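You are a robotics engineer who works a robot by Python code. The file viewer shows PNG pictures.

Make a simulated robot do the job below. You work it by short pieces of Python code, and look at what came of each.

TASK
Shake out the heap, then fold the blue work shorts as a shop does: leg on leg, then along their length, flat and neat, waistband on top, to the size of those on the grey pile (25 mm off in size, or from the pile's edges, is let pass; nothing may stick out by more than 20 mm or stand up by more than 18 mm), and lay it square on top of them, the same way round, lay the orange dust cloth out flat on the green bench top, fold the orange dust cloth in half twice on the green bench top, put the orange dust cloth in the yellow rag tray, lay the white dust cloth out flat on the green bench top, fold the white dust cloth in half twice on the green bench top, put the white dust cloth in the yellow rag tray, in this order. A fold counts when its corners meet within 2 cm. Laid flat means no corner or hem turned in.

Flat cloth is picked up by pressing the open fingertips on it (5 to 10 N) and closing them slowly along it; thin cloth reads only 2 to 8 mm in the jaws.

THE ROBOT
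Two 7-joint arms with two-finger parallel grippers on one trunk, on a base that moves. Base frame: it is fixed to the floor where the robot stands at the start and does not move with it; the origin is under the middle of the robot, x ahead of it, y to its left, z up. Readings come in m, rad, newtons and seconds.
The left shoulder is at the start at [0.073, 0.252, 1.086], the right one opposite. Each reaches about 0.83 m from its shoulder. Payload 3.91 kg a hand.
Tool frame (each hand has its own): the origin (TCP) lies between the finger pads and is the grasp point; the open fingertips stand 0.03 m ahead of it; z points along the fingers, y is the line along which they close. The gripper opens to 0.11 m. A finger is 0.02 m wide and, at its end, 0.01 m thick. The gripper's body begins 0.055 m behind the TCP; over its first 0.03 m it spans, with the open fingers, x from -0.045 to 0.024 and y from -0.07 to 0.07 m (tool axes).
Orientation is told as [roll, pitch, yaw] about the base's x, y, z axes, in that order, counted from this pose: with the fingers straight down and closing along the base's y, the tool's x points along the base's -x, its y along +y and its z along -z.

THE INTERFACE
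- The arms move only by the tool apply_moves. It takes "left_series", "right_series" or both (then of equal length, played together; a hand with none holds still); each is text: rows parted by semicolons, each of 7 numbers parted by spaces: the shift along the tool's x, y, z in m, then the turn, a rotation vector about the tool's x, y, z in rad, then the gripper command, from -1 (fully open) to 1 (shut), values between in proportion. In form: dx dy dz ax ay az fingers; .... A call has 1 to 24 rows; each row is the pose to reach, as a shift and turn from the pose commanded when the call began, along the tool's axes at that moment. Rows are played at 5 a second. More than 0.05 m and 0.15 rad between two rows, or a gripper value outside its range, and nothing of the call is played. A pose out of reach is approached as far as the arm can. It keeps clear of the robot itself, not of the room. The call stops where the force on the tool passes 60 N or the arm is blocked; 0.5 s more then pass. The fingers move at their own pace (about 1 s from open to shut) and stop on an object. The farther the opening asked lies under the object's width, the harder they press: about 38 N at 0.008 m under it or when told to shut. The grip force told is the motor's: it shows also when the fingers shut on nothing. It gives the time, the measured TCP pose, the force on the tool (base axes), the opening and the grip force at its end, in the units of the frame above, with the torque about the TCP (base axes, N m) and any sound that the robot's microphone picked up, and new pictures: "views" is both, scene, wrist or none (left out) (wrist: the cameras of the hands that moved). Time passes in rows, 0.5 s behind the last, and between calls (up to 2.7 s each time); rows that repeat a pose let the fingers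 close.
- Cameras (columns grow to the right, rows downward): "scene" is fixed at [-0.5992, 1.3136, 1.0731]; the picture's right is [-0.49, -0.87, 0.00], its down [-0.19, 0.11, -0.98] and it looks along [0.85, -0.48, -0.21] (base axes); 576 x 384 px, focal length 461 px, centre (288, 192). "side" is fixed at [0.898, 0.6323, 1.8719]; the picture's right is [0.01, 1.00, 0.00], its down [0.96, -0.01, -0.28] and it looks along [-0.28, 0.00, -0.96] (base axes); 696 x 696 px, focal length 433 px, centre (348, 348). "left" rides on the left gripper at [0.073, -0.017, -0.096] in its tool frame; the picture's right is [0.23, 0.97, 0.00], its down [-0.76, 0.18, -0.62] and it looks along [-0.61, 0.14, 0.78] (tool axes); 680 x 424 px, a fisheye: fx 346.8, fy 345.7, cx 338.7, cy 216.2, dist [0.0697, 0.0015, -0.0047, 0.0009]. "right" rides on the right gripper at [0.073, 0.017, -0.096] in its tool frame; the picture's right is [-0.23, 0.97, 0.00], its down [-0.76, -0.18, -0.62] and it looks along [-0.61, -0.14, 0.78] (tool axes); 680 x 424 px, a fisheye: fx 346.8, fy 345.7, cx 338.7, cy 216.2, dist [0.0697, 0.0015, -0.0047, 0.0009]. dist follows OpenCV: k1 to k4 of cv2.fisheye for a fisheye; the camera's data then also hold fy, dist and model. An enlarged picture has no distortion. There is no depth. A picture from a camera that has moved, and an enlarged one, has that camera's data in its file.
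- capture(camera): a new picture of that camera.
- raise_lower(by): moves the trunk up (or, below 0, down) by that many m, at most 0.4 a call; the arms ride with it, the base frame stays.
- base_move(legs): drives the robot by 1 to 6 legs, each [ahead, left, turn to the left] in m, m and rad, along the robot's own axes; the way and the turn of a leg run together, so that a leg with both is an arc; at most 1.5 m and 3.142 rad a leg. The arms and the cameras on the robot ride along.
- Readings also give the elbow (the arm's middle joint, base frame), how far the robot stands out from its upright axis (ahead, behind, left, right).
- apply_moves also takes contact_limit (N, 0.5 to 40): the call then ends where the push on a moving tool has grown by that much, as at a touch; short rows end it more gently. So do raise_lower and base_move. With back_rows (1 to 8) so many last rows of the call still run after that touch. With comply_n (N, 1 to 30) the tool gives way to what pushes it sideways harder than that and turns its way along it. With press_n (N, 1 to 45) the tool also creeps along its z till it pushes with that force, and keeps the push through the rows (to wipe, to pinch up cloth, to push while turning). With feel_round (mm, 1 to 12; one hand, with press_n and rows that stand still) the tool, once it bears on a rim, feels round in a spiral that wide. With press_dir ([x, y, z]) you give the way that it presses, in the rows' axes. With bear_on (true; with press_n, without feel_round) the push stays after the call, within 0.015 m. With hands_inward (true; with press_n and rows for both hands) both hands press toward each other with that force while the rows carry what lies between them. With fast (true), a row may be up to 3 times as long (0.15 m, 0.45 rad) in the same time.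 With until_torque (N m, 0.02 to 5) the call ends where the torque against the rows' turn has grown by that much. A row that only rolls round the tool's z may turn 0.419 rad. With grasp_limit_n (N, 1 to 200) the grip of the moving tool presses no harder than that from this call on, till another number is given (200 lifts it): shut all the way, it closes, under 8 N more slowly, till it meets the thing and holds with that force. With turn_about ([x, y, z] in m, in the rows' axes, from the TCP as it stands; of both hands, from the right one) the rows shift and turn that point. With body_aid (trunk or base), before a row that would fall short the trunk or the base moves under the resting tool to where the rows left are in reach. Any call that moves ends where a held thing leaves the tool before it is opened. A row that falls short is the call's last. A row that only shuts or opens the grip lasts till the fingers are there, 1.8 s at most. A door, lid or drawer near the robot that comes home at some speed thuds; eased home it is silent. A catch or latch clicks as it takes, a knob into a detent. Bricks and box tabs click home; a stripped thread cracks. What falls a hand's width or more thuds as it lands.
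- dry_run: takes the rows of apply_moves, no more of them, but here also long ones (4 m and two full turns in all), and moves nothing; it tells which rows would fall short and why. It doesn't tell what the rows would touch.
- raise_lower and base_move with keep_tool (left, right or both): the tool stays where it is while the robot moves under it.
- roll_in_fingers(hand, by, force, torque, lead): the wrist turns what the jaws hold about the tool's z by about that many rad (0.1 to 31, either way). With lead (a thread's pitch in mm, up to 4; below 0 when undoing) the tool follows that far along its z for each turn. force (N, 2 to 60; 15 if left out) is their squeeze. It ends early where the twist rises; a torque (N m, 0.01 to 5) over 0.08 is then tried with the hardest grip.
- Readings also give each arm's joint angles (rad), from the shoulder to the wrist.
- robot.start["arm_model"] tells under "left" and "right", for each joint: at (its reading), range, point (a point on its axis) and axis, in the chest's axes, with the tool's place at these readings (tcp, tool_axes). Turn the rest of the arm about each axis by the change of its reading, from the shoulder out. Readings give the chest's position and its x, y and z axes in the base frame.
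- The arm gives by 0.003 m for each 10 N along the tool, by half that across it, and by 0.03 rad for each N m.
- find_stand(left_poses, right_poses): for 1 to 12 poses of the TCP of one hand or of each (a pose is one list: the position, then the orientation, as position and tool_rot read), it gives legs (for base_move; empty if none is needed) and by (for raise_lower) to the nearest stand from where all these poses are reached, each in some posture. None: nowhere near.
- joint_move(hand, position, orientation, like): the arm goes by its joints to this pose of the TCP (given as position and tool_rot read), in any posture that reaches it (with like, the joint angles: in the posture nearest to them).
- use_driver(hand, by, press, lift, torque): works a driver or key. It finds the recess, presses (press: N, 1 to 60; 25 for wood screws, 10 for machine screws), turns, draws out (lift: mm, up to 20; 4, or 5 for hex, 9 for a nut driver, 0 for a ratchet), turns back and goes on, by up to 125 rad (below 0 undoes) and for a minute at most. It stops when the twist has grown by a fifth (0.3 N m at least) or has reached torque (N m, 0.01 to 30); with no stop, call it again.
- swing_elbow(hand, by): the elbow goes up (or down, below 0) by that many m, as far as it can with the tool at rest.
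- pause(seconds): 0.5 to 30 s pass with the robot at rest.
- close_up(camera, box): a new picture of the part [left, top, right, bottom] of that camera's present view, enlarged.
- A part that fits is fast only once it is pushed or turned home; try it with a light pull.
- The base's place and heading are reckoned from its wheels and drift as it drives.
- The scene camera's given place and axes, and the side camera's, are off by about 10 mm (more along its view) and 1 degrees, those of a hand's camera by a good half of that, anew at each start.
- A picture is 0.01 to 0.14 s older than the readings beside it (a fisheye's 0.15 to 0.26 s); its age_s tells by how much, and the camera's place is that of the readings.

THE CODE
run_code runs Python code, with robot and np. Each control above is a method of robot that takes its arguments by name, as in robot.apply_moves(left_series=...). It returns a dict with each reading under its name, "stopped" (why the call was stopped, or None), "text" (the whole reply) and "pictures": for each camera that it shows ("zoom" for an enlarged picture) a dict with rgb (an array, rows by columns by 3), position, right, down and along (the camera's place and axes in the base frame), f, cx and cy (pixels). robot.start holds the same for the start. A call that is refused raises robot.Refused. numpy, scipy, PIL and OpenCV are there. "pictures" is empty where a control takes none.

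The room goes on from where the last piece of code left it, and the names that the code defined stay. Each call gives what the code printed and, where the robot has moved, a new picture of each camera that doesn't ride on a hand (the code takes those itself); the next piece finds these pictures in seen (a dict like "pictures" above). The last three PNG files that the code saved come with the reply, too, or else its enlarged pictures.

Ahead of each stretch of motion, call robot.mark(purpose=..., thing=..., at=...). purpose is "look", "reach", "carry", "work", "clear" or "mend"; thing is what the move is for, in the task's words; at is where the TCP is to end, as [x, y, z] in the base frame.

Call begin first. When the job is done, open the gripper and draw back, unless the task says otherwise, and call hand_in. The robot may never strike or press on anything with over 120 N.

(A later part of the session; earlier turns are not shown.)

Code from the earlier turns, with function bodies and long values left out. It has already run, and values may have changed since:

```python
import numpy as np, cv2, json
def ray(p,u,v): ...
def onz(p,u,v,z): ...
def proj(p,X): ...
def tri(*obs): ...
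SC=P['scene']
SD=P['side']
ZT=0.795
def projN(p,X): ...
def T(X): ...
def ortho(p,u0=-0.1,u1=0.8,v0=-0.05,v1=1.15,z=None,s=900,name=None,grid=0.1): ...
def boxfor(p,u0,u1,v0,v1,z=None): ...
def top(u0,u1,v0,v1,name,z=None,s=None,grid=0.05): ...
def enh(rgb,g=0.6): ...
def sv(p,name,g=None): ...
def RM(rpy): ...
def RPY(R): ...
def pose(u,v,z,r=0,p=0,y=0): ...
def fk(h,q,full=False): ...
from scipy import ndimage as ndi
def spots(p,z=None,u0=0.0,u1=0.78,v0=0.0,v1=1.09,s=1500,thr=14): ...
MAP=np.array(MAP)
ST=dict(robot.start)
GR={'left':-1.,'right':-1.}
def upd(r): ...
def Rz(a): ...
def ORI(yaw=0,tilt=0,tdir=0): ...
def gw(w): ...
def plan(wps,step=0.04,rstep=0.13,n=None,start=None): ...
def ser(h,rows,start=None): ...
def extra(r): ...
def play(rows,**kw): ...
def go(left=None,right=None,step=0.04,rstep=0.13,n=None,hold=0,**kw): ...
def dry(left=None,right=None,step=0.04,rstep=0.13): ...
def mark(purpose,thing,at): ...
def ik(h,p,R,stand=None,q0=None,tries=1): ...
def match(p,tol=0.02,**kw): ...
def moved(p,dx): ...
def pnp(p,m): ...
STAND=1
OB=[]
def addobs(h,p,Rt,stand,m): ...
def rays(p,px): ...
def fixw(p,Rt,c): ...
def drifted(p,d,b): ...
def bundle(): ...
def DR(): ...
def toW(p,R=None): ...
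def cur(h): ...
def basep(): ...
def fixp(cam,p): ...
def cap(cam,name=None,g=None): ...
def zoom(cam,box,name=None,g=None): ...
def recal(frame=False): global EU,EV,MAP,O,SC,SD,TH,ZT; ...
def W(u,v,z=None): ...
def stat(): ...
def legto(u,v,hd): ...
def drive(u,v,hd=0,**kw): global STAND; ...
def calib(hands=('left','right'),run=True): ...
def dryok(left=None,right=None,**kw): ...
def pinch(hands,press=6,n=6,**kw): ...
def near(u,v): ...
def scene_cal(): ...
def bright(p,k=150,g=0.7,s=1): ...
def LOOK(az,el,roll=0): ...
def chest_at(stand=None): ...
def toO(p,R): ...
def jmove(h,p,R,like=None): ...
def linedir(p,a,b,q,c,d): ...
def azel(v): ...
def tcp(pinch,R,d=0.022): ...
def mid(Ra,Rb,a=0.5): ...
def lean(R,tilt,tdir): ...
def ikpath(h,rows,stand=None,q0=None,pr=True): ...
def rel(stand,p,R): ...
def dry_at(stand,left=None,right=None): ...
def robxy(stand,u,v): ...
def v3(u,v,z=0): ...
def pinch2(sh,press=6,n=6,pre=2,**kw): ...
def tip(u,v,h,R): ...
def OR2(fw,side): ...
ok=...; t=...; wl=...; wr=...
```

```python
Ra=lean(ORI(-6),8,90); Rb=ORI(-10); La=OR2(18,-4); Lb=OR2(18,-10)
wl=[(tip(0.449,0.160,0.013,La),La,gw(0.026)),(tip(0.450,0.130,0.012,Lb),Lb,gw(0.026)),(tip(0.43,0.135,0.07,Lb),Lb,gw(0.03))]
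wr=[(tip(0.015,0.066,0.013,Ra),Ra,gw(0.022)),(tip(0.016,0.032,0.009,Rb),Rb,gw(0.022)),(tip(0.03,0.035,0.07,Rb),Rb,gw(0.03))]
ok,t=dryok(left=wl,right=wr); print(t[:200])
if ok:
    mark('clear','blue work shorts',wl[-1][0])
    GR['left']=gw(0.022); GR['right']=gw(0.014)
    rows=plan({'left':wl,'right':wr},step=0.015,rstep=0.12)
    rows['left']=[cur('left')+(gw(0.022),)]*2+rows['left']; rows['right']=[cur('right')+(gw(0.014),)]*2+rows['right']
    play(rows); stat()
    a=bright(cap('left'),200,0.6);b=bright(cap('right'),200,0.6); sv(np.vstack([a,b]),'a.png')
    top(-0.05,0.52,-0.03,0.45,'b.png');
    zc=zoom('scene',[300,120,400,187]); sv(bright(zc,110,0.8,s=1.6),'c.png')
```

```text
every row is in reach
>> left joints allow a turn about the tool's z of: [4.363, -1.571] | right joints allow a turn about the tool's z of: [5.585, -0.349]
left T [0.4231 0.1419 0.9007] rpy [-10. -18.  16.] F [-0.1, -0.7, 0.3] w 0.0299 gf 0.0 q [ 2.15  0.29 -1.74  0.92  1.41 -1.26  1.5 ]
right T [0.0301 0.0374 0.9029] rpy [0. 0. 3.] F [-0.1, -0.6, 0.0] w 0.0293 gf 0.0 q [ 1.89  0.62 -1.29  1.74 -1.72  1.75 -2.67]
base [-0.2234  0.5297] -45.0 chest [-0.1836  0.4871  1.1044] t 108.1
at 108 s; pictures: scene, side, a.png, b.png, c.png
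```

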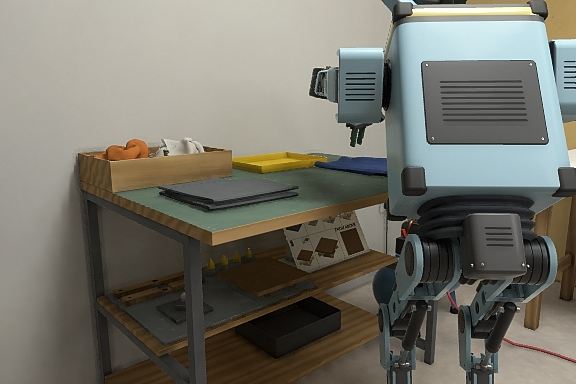

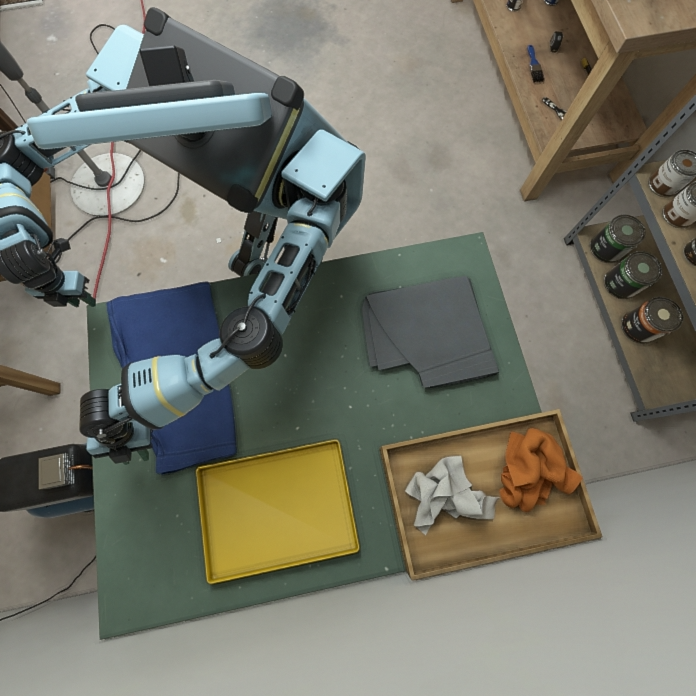

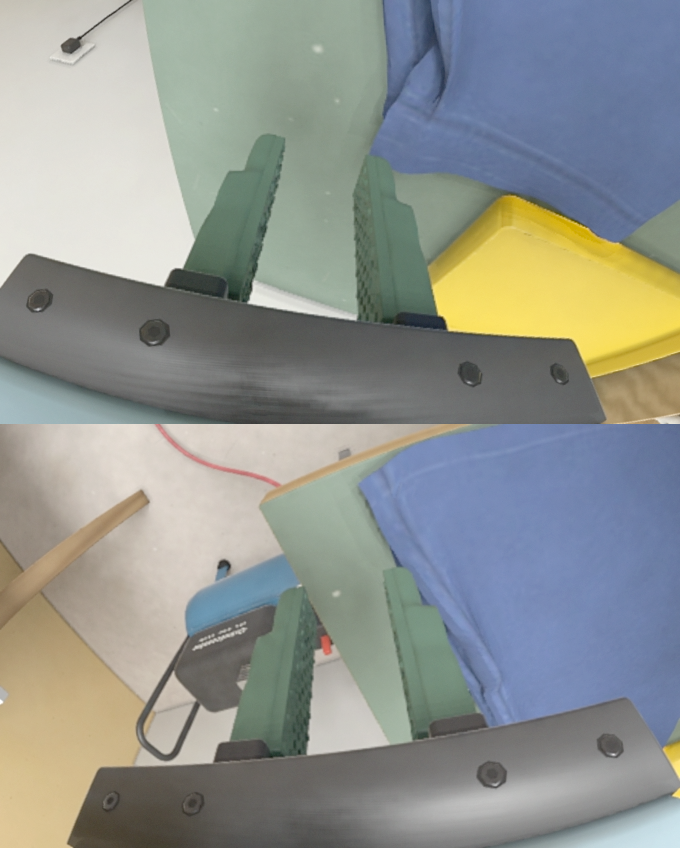

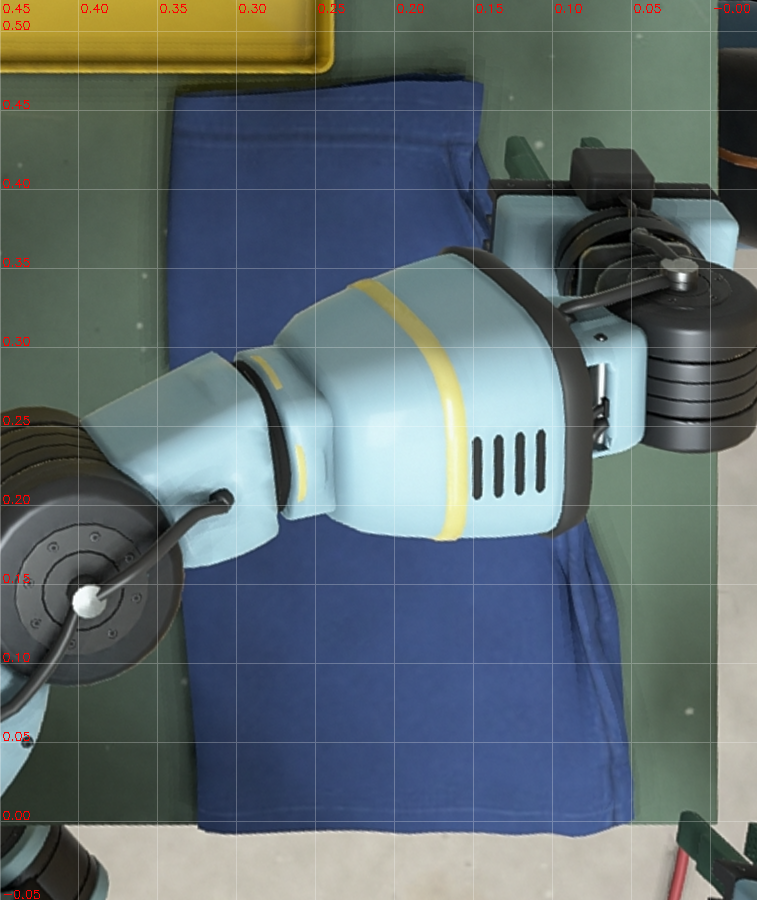

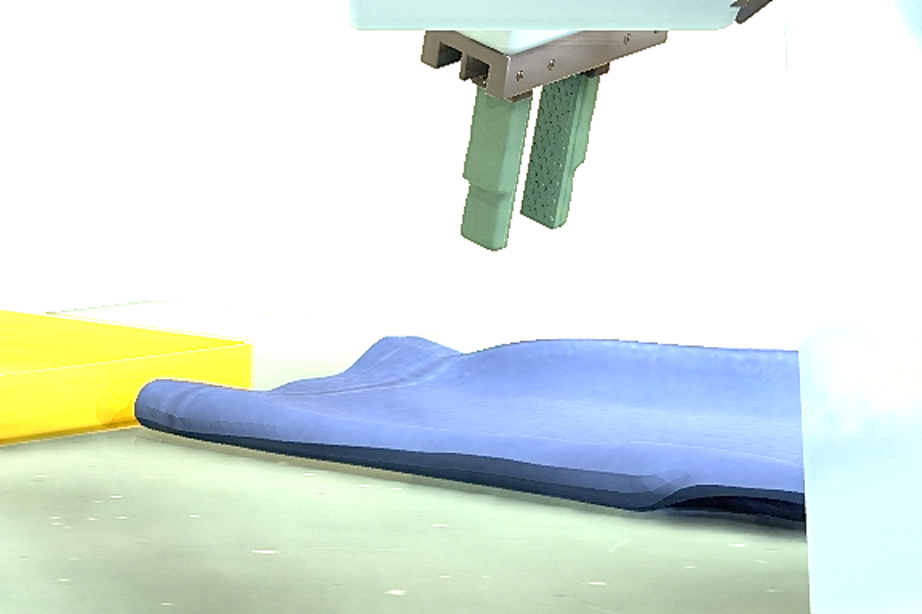

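```python
print('floor legs',T(onz(SD,55,295,0)),T(onz(SD,57,390,0)))
print('scene leg',T(onz(SC,530,328,0)),T(onz(SC,566,298,0)))
Lg=onz(SC,530,328,0)
for z in(0.7,0.75,0.8,0.85): print(z,T(onz(SC,515,163,z)))
o,d=ray(SC,545,170); t=((Lg-o)[:2]@d[:2])/(d[:2]@d[:2]); print(T(o+t*d))
S3=(-0.26,0.24,0)
for yl,yr in[(-90,90),(90,90),(90,-90),(-90,-90)]:
    print(yl,yr,ik('left',tip(0.2,0.315,0.005,ORI(yl)),ORI(yl),S3,q0=[2,0.5,-1.5,1.9,1.6,-1.5,0.7+np.radians(yl)]),ik('right',tip(0.2,0.11,0.005,ORI(yr)),ORI(yr),S3,q0=[2,0.5,-1.5,1.9,-1.6,1.5,-1.3+np.radians(-yr)]))
```

```text
floor legs [-0.496  -0.5978  0.    ] [-0.0361 -0.5966  0.    ]
scene leg [-0.0399 -0.5944  0.    ] [-0.0369 -1.0798  0.    ]
0.7 [ 0.2895 -1.0627  0.7   ]
0.75 [ 0.1461 -0.7071  0.75  ]
0.8 [ 0.0027 -0.3515  0.8   ]
0.85 [-0.1407  0.004   0.85  ]
[-0.0303 -0.5911  0.749 ]
-90 90 (np.float64(0.0), array([ 1.94,  0.46, -1.59,  1.87,  1.41, -1.53, -0.16]), array([0.1211, 0.6131, 1.0445])) (np.float64(0.04), array([ 2.69,  0.24, -2.53,  2.11, -1.59,  0.65, -2.96]), array([ 0.1027, -0.075 ,  1.2558]))
90 90 (np.float64(0.0), array([ 1.85,  0.46, -1.48,  1.87,  1.35, -1.62,  2.96]), array([0.1164, 0.612 , 1.0196])) (np.float64(0.04), array([ 2.69,  0.24, -2.53,  2.11, -1.59,  0.65, -2.96]), array([ 0.1027, -0.075 ,  1.2558]))
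90 -90 (np.float64(0.0), array([ 1.85,  0.46, -1.48,  1.87,  1.35, -1.62,  2.96]), array([0.1164, 0.612 , 1.0196])) (np.float64(0.0), array([ 1.97,  0.62, -1.62,  1.95, -1.72,  1.49, -0.22]), array([ 0.1031, -0.1816,  1.056 ]))
-90 -90 (np.float64(0.0), array([ 1.94,  0.46, -1.59,  1.87,  1.41, -1.53, -0.16]), array([0.1211, 0.6131, 1.0445])) (np.float64(0.0), array([ 1.97,  0.62, -1.62,  1.95, -1.72,  1.49, -0.22]), array([ 0.1031, -0.1816,  1.056 ]))
at 108 s; pictures: none, as the robot has not moved
```

```python
mark('reach','blue work shorts',W(0.2,0.315,0.835))
drive(*S3); stat(); calib()
a=bright(cap('left'),200,0.6);b=bright(cap('right'),200,0.6); sv(np.vstack([a,b]),'a.png')
zs=top(-0.05,0.52,-0.03,0.45,'b.png');
zc=zoom('scene',[305,130,465,210]); sv(bright(zc,110,0.8,s=1.9),'c.png')
```

```text
left T [0.4703 0.4519 0.9008] rpy [-10. -18.  62.] F [0.7, 0.2, -0.8] w 0.0299 gf 0.0 q [ 2.15  0.29 -1.74  0.92  1.41 -1.26  1.5 ]
right T [0.2776 0.0926 0.9029] rpy [ 0.  0. 49.] F [-0.2, 1.2, 0.8] w 0.0293 gf 0.1 q [ 1.89  0.62 -1.29  1.74 -1.71  1.75 -2.67]
base [-0.2472  0.241 ] 2.3 chest [-0.1959  0.2441  1.1052] t 111.3
left spots 21 matched 6 shift [ 0.0046 -0.0156]
right spots 6 matched 2 shift [-0.0029 -0.0126]
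rms 0.47 side [-0.0027  0.0006  0.0089 -0.0045 -0.0051  0.0082] zt 0.8023 +- 0.0006 
L [-0.0023  0.0089  0.0033  0.0081 -0.0075  0.0017] R [ 0.0009 -0.0061  0.0032  0.0012 -0.0062 -0.0043] 
drift [ 0.0023 -0.0002 -0.0258] +- [0.0032 0.0032 0.0057]
at 111 s; pictures: scene, side, a.png, b.png, c.png
```

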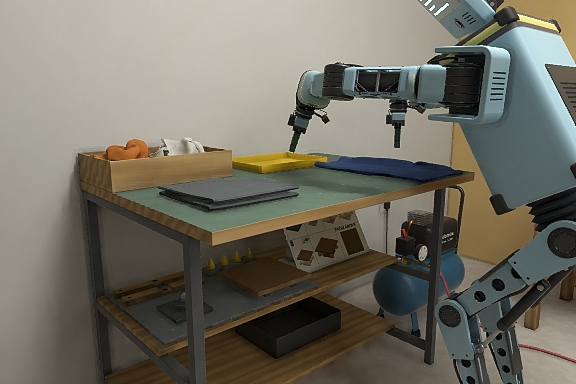

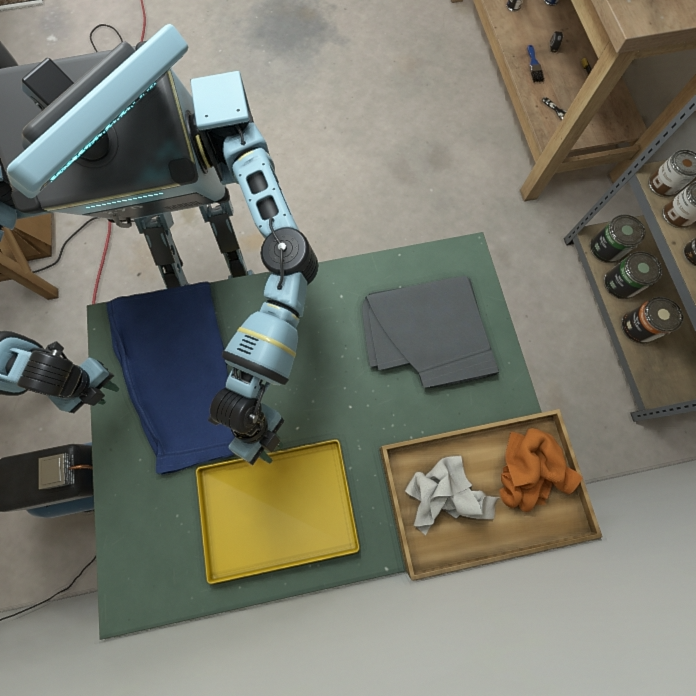

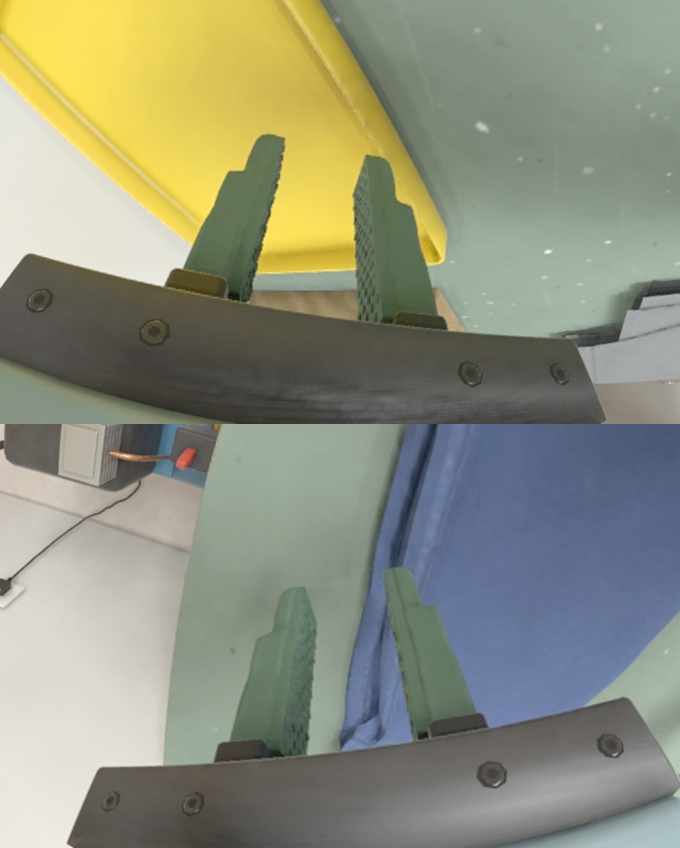

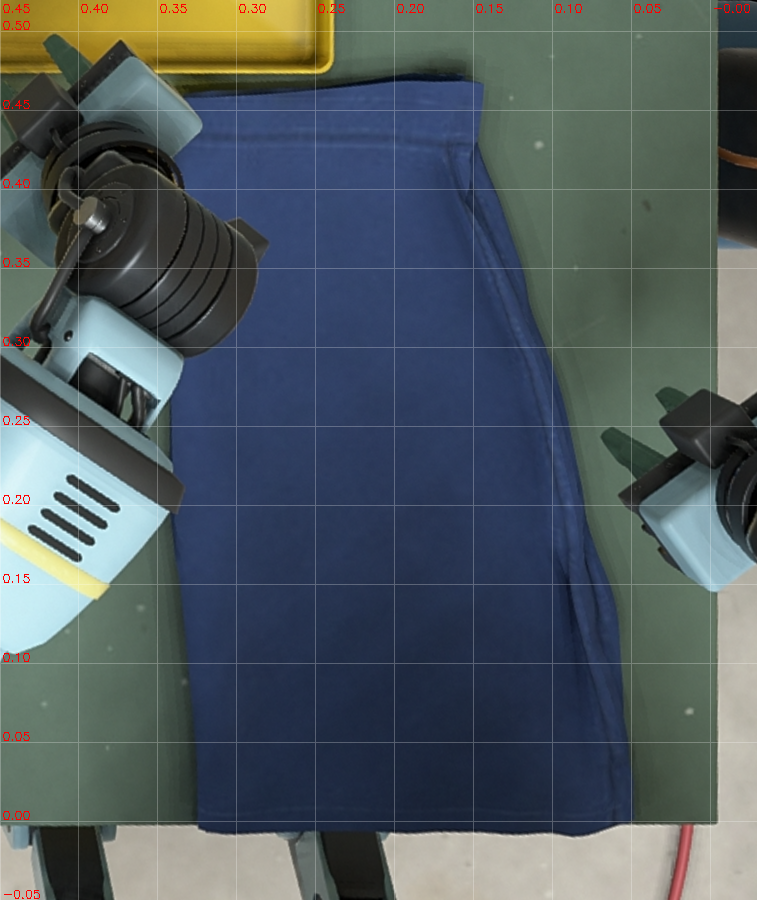

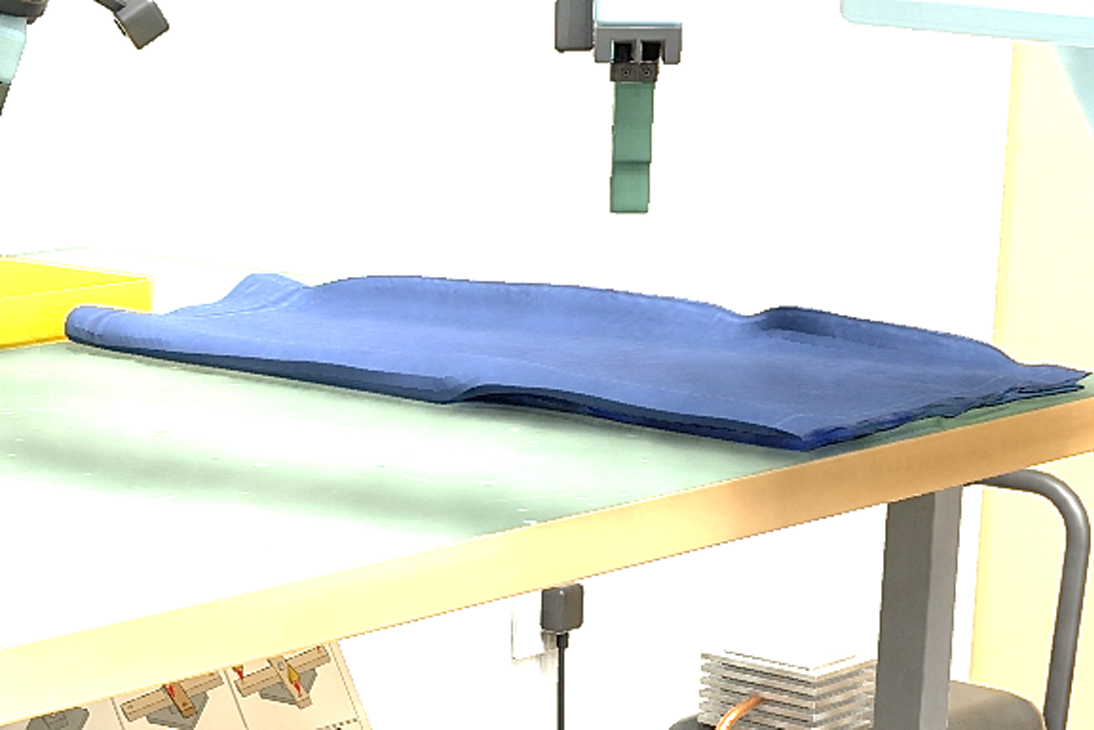

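```python
def spots(p,z=None,u0=0.0,u1=0.78,v0=0.0,v1=1.09,s=1500,thr=14):
    im=ortho(p,u0,u1,v0,v1,z,s,None,0).astype(float)
    g=im.mean(2); bg=ndi.median_filter(im[::3,::3],size=(9,9,1)); bg=cv2.resize(bg,(im.shape[1],im.shape[0]))
    green=(bg[...,1]>bg[...,0]*1.04)&(bg[...,1]>bg[...,2]*1.0)&(bg[...,1]>45)
    green=ndi.binary_erosion(green,iterations=10)
    d=ndi.gaussian_filter(g-bg.mean(2),1.5)*green
    lab,n=ndi.label(d>thr); out=[]
    for i,sl in enumerate(ndi.find_objects(lab),1):
        m=lab[sl]==i
        if 8<m.sum()<400 and max(m.shape)<26:
            y,x=ndi.center_of_mass(d[sl]*m); out.append((u1-(y+sl[0].start+.5)/s,v1-(x+sl[1].start+.5)/s,d[sl][m].max()))
    return np.array(out)
def calib(hands=('left','right'),show=True):
    got=False
    for h in hands:
        p=cap(h); s=spots(p,thr=9)
        if len(s)<3: print(h,'few spots'); continue
        c=T(p['position'])[:2]; s=s[np.linalg.norm(s[:,:2]-c,axis=1)<0.55]
        if len(s)<3: print(h,'few spots'); continue
        best=(0,None)
        for ang in np.radians(np.arange(-2,2.1,0.5)):
            Q=np.array([[np.cos(ang),-np.sin(ang)],[np.sin(ang),np.cos(ang)]]); s2=(s[:,:2]-c)@Q.T+c
            for a in s2:
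                for m in MAP[np.linalg.norm(MAP[:,:2]-a,axis=1)<0.035]:
                    d=m[:2]-a; D=np.linalg.norm((s2[:,None]+d)-MAP[None,:,:2],axis=2).min(1); sc=np.exp(-(D/0.004)**2).sum()-0.15*abs(np.degrees(ang))-10*np.linalg.norm(d)
                    if sc>best[0]: best=(sc,s2+d,d,ang)
        if best[1] is None: continue
        D=np.linalg.norm(best[1][:,None]-MAP[None,:,:2],axis=2); j=D.argmin(1); ok=D.min(1)<0.006
        if show: print(h,'spots',len(s),'matched',ok.sum(),'shift',best[2],np.degrees(best[3]).round(1))
        if ok.sum()<3: continue
        px=np.array([projN(p,W(*a[:2])) for a in s[ok]])
        OB[:]=[o for o in OB if not(o['h']==h and o['stand']==STAND and np.linalg.norm(o['p']['position']-p['raw']['position'])<0.003)]
        OB.append(dict(h=h,p={k:v for k,v in p['raw'].items() if k!='rgb'},Rt=RM(ST[h+'_tool_rot']),stand=STAND,px=px,idx=j[ok],b=np.array(ST['robot x, y, heading'][:2]))); got=True
    if got:
        import io,contextlib
        with contextlib.redirect_stdout(io.StringIO()): bundle()
        recal(); print('drift',DR(),'zt',round(ZT,4))
def checktips(cam,h,name,half=30):
    p,R=cur(h); w=ST[h+'_gripper_width']; base={'side':SD,'scene':SC}[cam]; c=projN(base,p+0.02*R[:,2])
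    z=zoom(cam,[c[0]-half,c[1]-half,c[0]+half,c[1]+half]); im=bright(z,170).copy()
    for s_ in(-1,1):
        for dx in(-.01,.01):
            for t in(0,0.01): cv2.circle(im,tuple(int(round(x)) for x in projN(z,p+0.03*R[:,2]+s_*(w/2+t)*R[:,1]+dx*R[:,0])),3,(255,0,0),1)
    sv(im,name)
calib(); calib(); stat()
checktips('side','right','a.png'); checktips('scene','right','b.png'); checktips('scene','left','c.png')
```

```text
left spots 32 matched 6 shift [0.     0.0001] 0.0
right spots 3 matched 2 shift [-0.0041  0.001 ] 0.0
drift [ 0.0028 -0.0007 -0.0243] zt 0.8023
left spots 30 matched 6 shift [ 0.     -0.0002] 0.0
right spots 4 matched 1 shift [-0.0043  0.0008] 0.0
drift [ 0.003  -0.0008 -0.024 ] zt 0.8023
left T [0.4721 0.4363 0.9008] rpy [-10. -18.  62.] F [0.7, 0.2, -0.8] w 0.0299 gf 0.0 q [ 2.15  0.29 -1.74  0.92  1.41 -1.26  1.5 ]
right T [0.276  0.079  0.9029] rpy [ 0.  0. 49.] F [-0.2, 1.2, 0.8] w 0.0293 gf 0.1 q [ 1.89  0.62 -1.29  1.74 -1.71  1.75 -2.67]
base [-0.2473  0.2324] 1.7 chest [-0.196   0.235   1.1052] t 111.3
at 111 s; pictures: a.png, b.png, c.png
```

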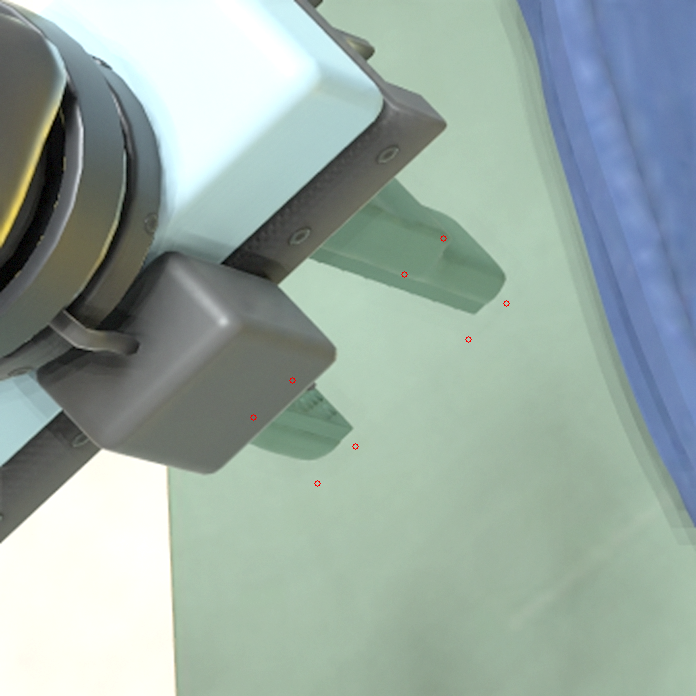

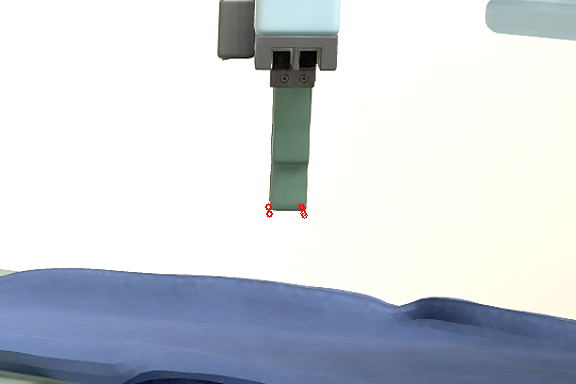

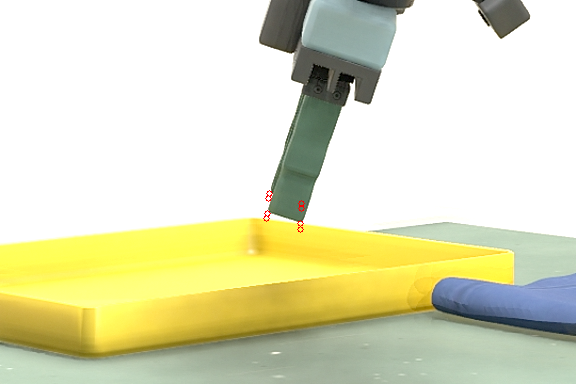

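```python
def stroke(u,v0,v1,yaw,ang,g,hs=(0.022,0.008,0.005),up=0.045):
    R=ORI(yaw); d=np.array([np.sin(np.radians(ang)),-np.cos(np.radians(ang))]); e=np.array([u,v1]); L_=v0-v1
    P_=lambda s,h: tip(*(e-d*s),h,R)
    return [(P_(L_+0.045,up+0.005),R,g),(P_(L_+0.03,hs[0]),R,g),(P_(L_,hs[1]),R,g),(P_(0,hs[2]),R,g),(P_(-0.008,up),R,g)]
g=gw(0.07)
s1=stroke(0.413,0.17,0.14,-78,12,g); s2=stroke(0.28,0.125,0.095,-75,15,g); s3=stroke(0.11,0.095,0.058,-80,10,g)
wl=[(tip(0.2,0.44,0.12,ORI(-90)),ORI(-90),gw(0.06))]; wr=[s1[0]]
ok,t=dryok(left=wl,right=wr); print(t[:200])
ok2,t=dryok(right=s1+s2+s3); print(t[:300])
if ok:
    mark('work','blue work shorts',s1[3][0])
    go(left=wl,right=wr); calib(); 
    s1=stroke(0.413,0.17,0.14,-78,12,g)
    go(right=s1[1:],step=0.018); stat()
    zs=top(-0.05,0.52,-0.03,0.45,'b.png');
    zc=zoom('scene',[305,130,465,210]); sv(bright(zc,110,0.8,s=1.9),'c.png')
```

```text
every row is in reach
every row is in reach
>> left joints allow a turn about the tool's z of: [2.618, -3.665] | right joints allow a turn about the tool's z of: [4.189, -1.92]
left spots 24 matched 5 shift [-0.0018  0.0018] 0.0
right spots 5 matched 5 shift [-0.0018 -0.0013] 0.0
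drift [ 0.0005  0.0006 -0.0265] zt 0.8015
>> right joints allow a turn about the tool's z of: [4.189, -1.92]
left T [0.1984 0.4397 0.9508] rpy [  0.   0. -77.] F [0.4, -0.4, -0.3] w 0.0598 gf 0.1 q [ 2.31  0.8  -1.67  2.02  1.72 -1.55 -0.39]
right T [0.4154 0.1312 0.8765] rpy [  0.  -0. -65.] F [-0.1, 0.6, -0.2] w 0.0694 gf 0.2 q [ 1.93  0.17 -1.26  0.85 -1.89  1.67 -1.11]
base [-0.2493  0.2339] 1.6 chest [-0.1976  0.2373  1.1045] t 117.9
at 118 s; pictures: scene, side, b.png, c.png
```

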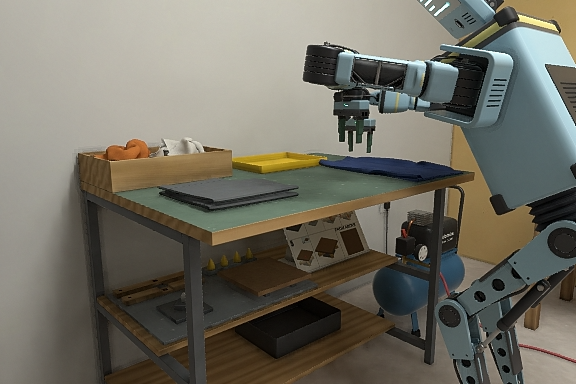

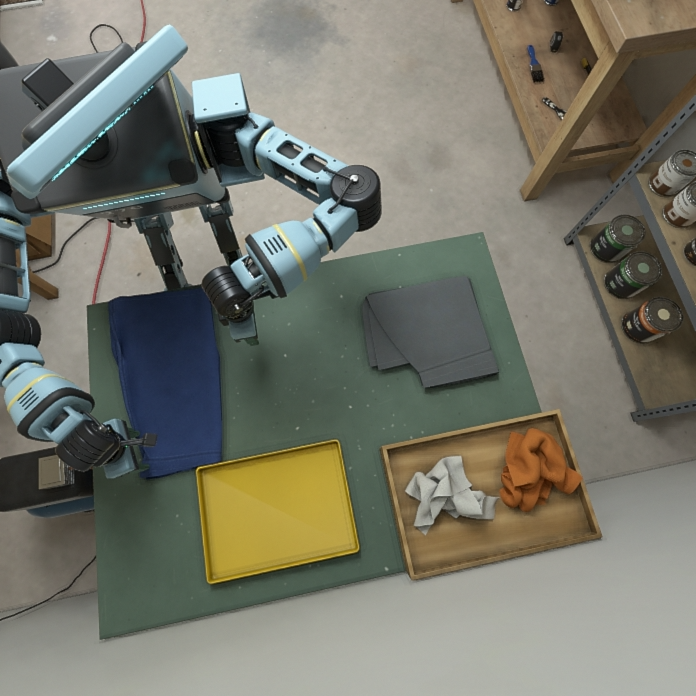

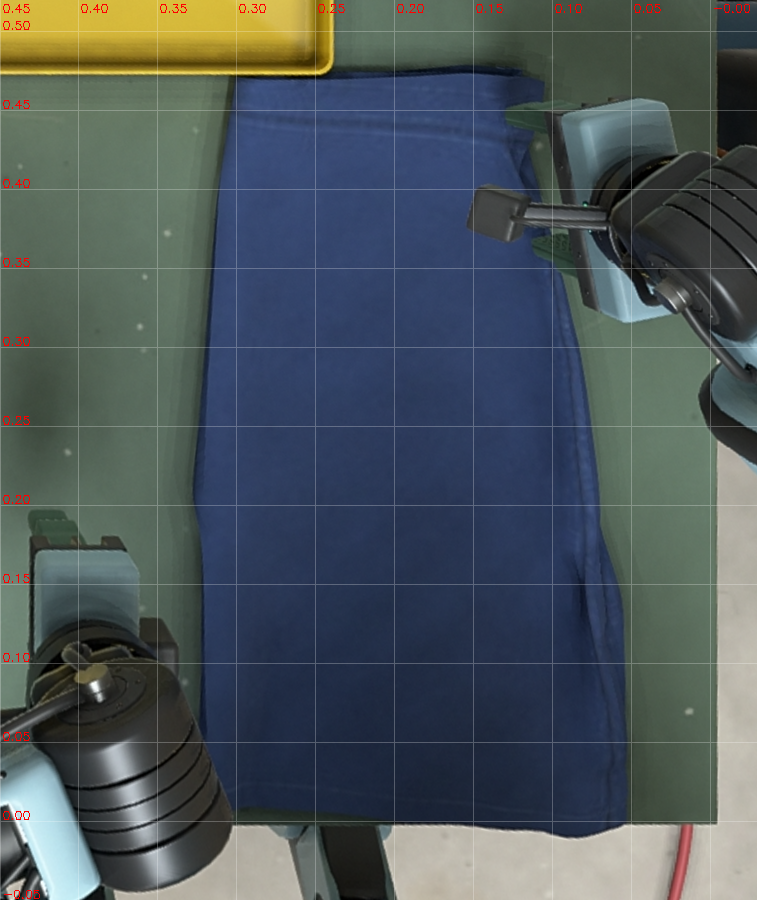

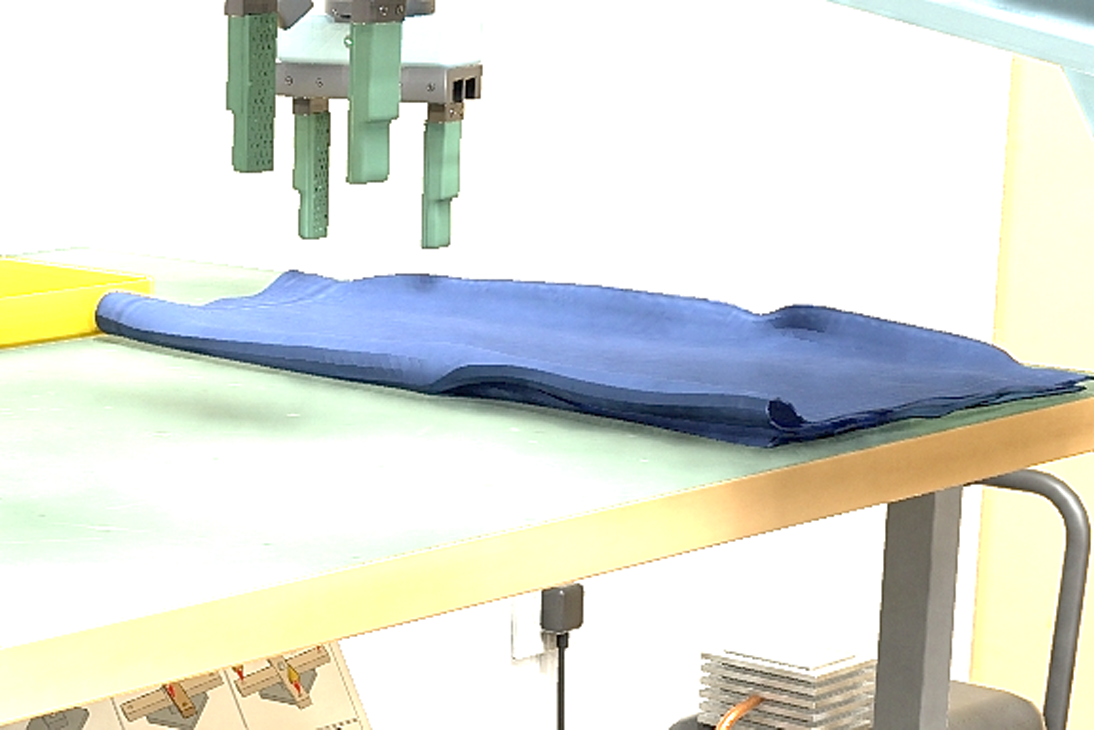

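```python
a=bright(cap('left'),200,0.6);b=bright(cap('right'),200,0.6); sv(np.vstack([a,b]),'a.png')
zs=zoom('side',[95,280,215,400]); sv(bright(zs,110,0.9),'b.png')
top(-0.03,0.50,0.0,0.36,'c.png',z=ZT+0.03,grid=0.025);
```

```text
at 118 s; pictures: a.png, b.png, c.png
```

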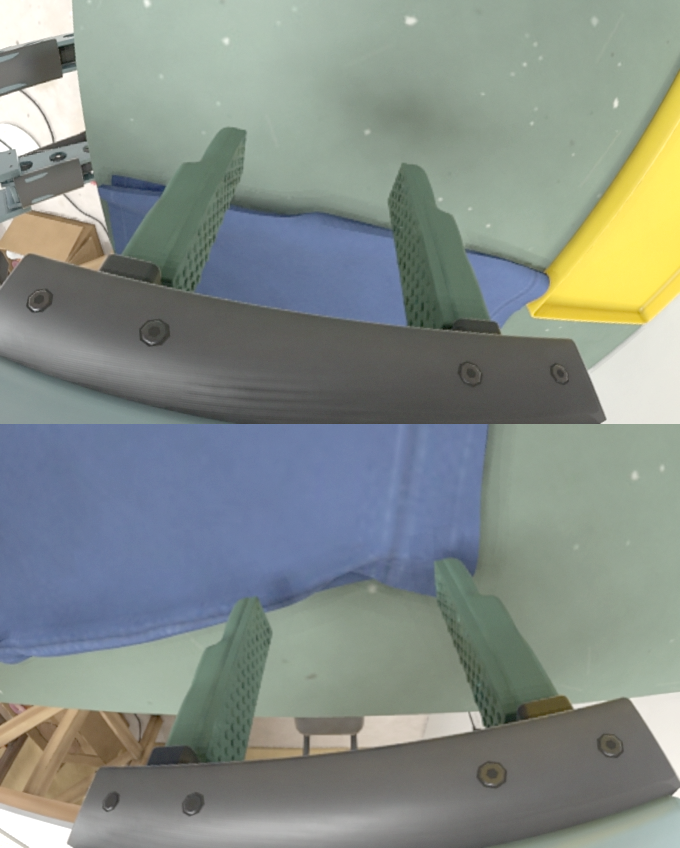

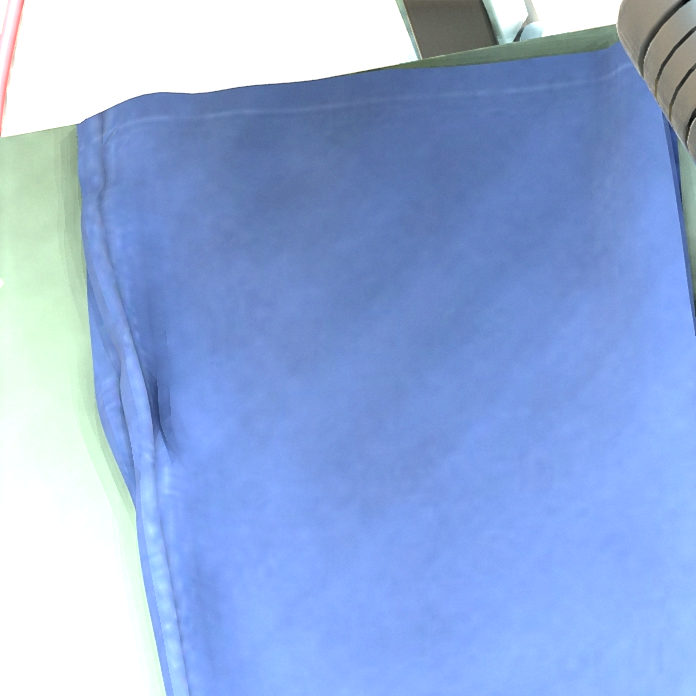

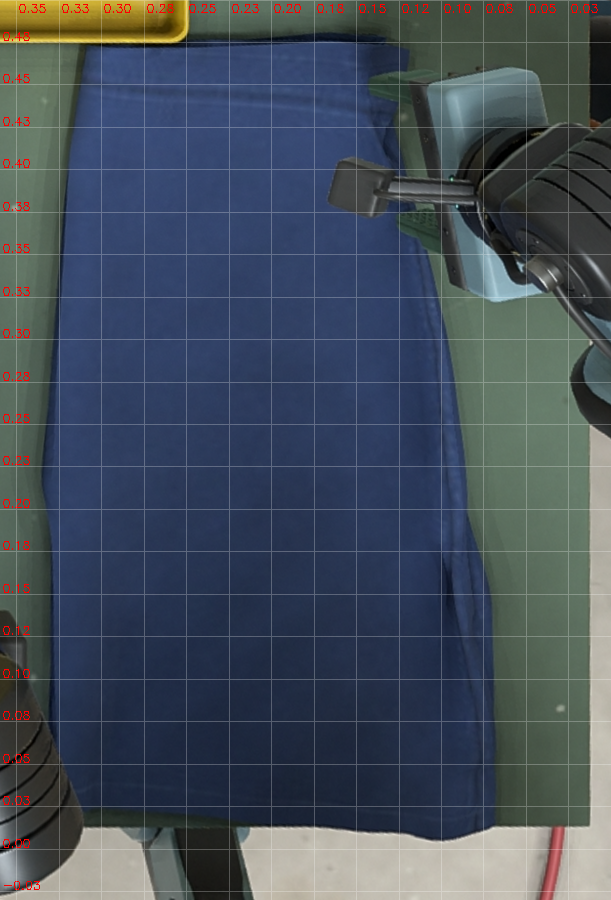

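```python
def pat(u,v,yaw,g,out=(0,-0.008),h0=0.045,h1=0.0005):
    R=ORI(yaw)
    return [(tip(u,v,h0,R),R,g),(tip(u+out[0]*0.7,v+out[1]*0.7,0.018,R),R,g),(tip(u+out[0],v+out[1],h1,R),R,g)]
def lift(h,dz): p,R=cur(h); return (p+[0,0,dz],R)
g=gw(0.07)
mark('work','blue work shorts',W(0.42,0.128,ZT+0.03))
go(right=pat(0.418,0.134,-80,g),step=0.02,hold=2); stat()
go(right=[lift('right',0.045)]+pat(0.30,0.107,-79,g),step=0.025,hold=2); stat()
go(right=[lift('right',0.045),pat(0.12,0.09,-82,gw(0.062))[0]],step=0.04)
zs=top(-0.05,0.52,-0.03,0.45,'b.png');
zc=zoom('scene',[305,130,465,210]); sv(bright(zc,110,0.8,s=1.9),'c.png')
```

```text
>> right joints allow a turn about the tool's z of: [4.189, -1.745]
left T [0.1974 0.4404 0.9515] rpy [  0.   0. -77.] F [0.1, -0.2, 0.4] w 0.0598 gf 0.1 q [ 2.31  0.8  -1.67  2.02  1.72 -1.55 -0.39]
right T [0.4182 0.1278 0.8355] rpy [  0.   0. -67.] F [-1.4, 0.4, 9.7] w 0.0693 gf 0.1 q [ 1.87  0.16 -1.27  0.8  -1.91  1.59 -1.12]
base [-0.2493  0.2339] 1.6 chest [-0.1997  0.2359  1.1035] t 119.1
>> right joints allow a turn about the tool's z of: [3.84, -2.269]
left T [0.1976 0.4406 0.9515] rpy [  0.   0. -77.] F [0.1, 0.3, -0.2] w 0.0598 gf 0.0 q [ 2.3   0.8  -1.67  2.02  1.72 -1.55 -0.39]
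right T [0.2979 0.0988 0.8338] rpy [ -0.   0. -66.] F [-1.3, 1.5, 8.9] w 0.0694 gf 0.1 q [ 1.76  0.52 -1.29  1.58 -1.86  1.68 -0.74]
base [-0.2493  0.234 ] 1.6 chest [-0.1995  0.236   1.104 ] t 121.4
>> right joints allow a turn about the tool's z of: [3.142, -2.793]
at 124 s; pictures: scene, side, b.png, c.png
```

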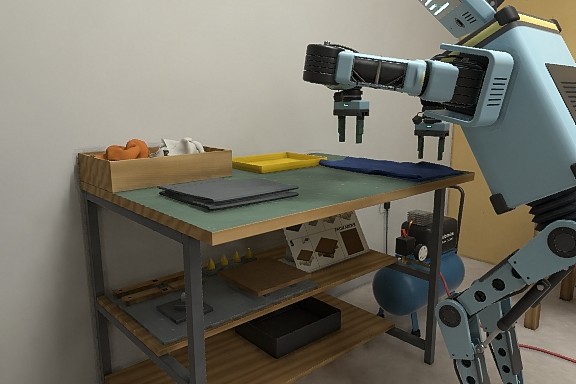

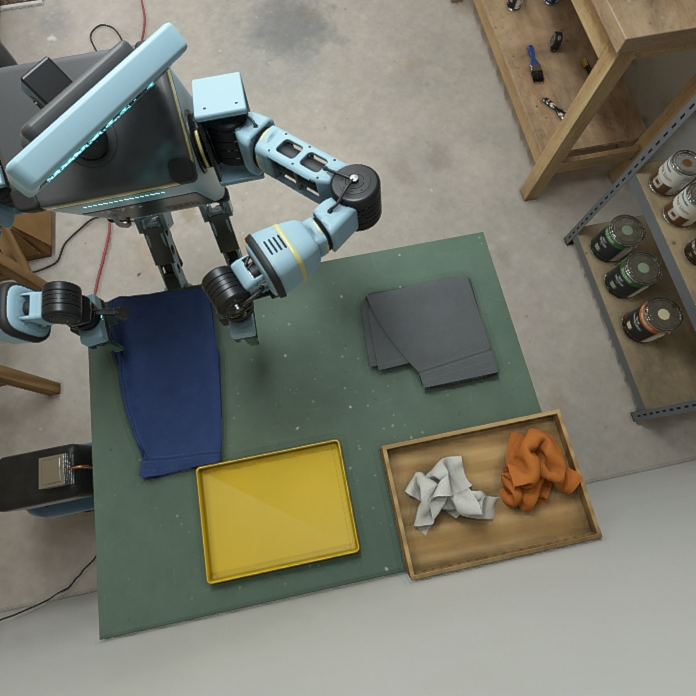

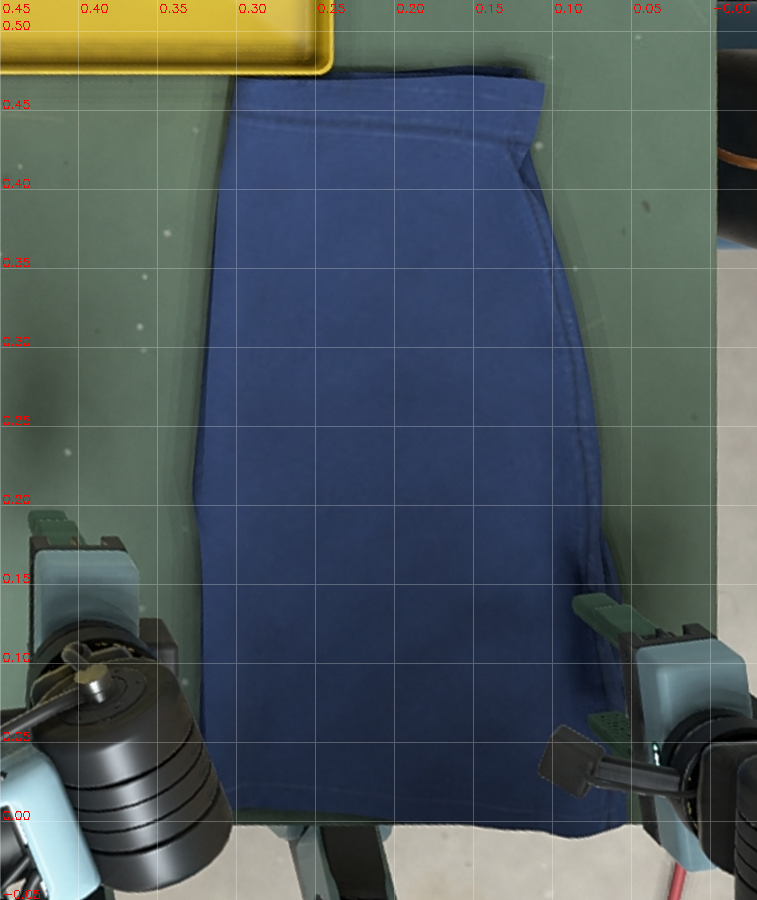

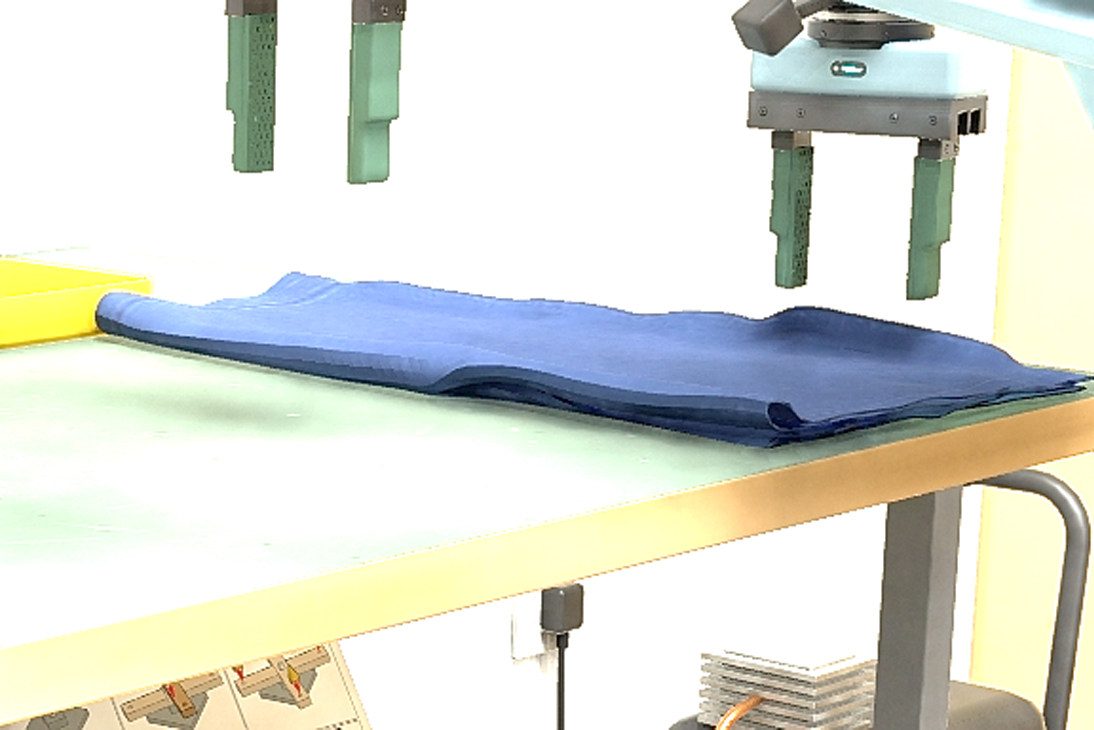

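```python
g=gw(0.062)
go(right=pat(0.12,0.09,-82,g,out=(0,-0.012))[1:],step=0.02,hold=2); stat()
go(right=[lift('right',0.05)],step=0.03)
zs=zoom('side',[125,445,185,495]); sv(bright(zs,110,0.9),'b.png')
zc=zoom('scene',[305,130,465,210]); sv(bright(zc,110,0.8,s=1.9),'c.png')
zc2=zoom('scene',[315,140,375,180]); sv(bright(zc2,110,0.9,s=1.5),'a.png')
```

```text
>> right joints allow a turn about the tool's z of: [3.316, -2.793]
left T [0.1979 0.4401 0.9519] rpy [  0.   0. -77.] F [-0.3, 0.0, -0.4] w 0.0598 gf 0.2 q [ 2.3   0.8  -1.68  2.02  1.72 -1.55 -0.39]
right T [0.121  0.0774 0.8345] rpy [ -0.   0. -69.] F [-1.3, 0.6, 8.6] w 0.0614 gf 0.1 q [ 1.66  0.79 -1.36  2.29 -1.86  1.69 -0.24]
base [-0.2493  0.2339] 1.6 chest [-0.1999  0.2365  1.1046] t 124.9
>> right joints allow a turn about the tool's z of: [3.142, -2.793]
at 126 s; pictures: scene, side, b.png, c.png, a.png
```

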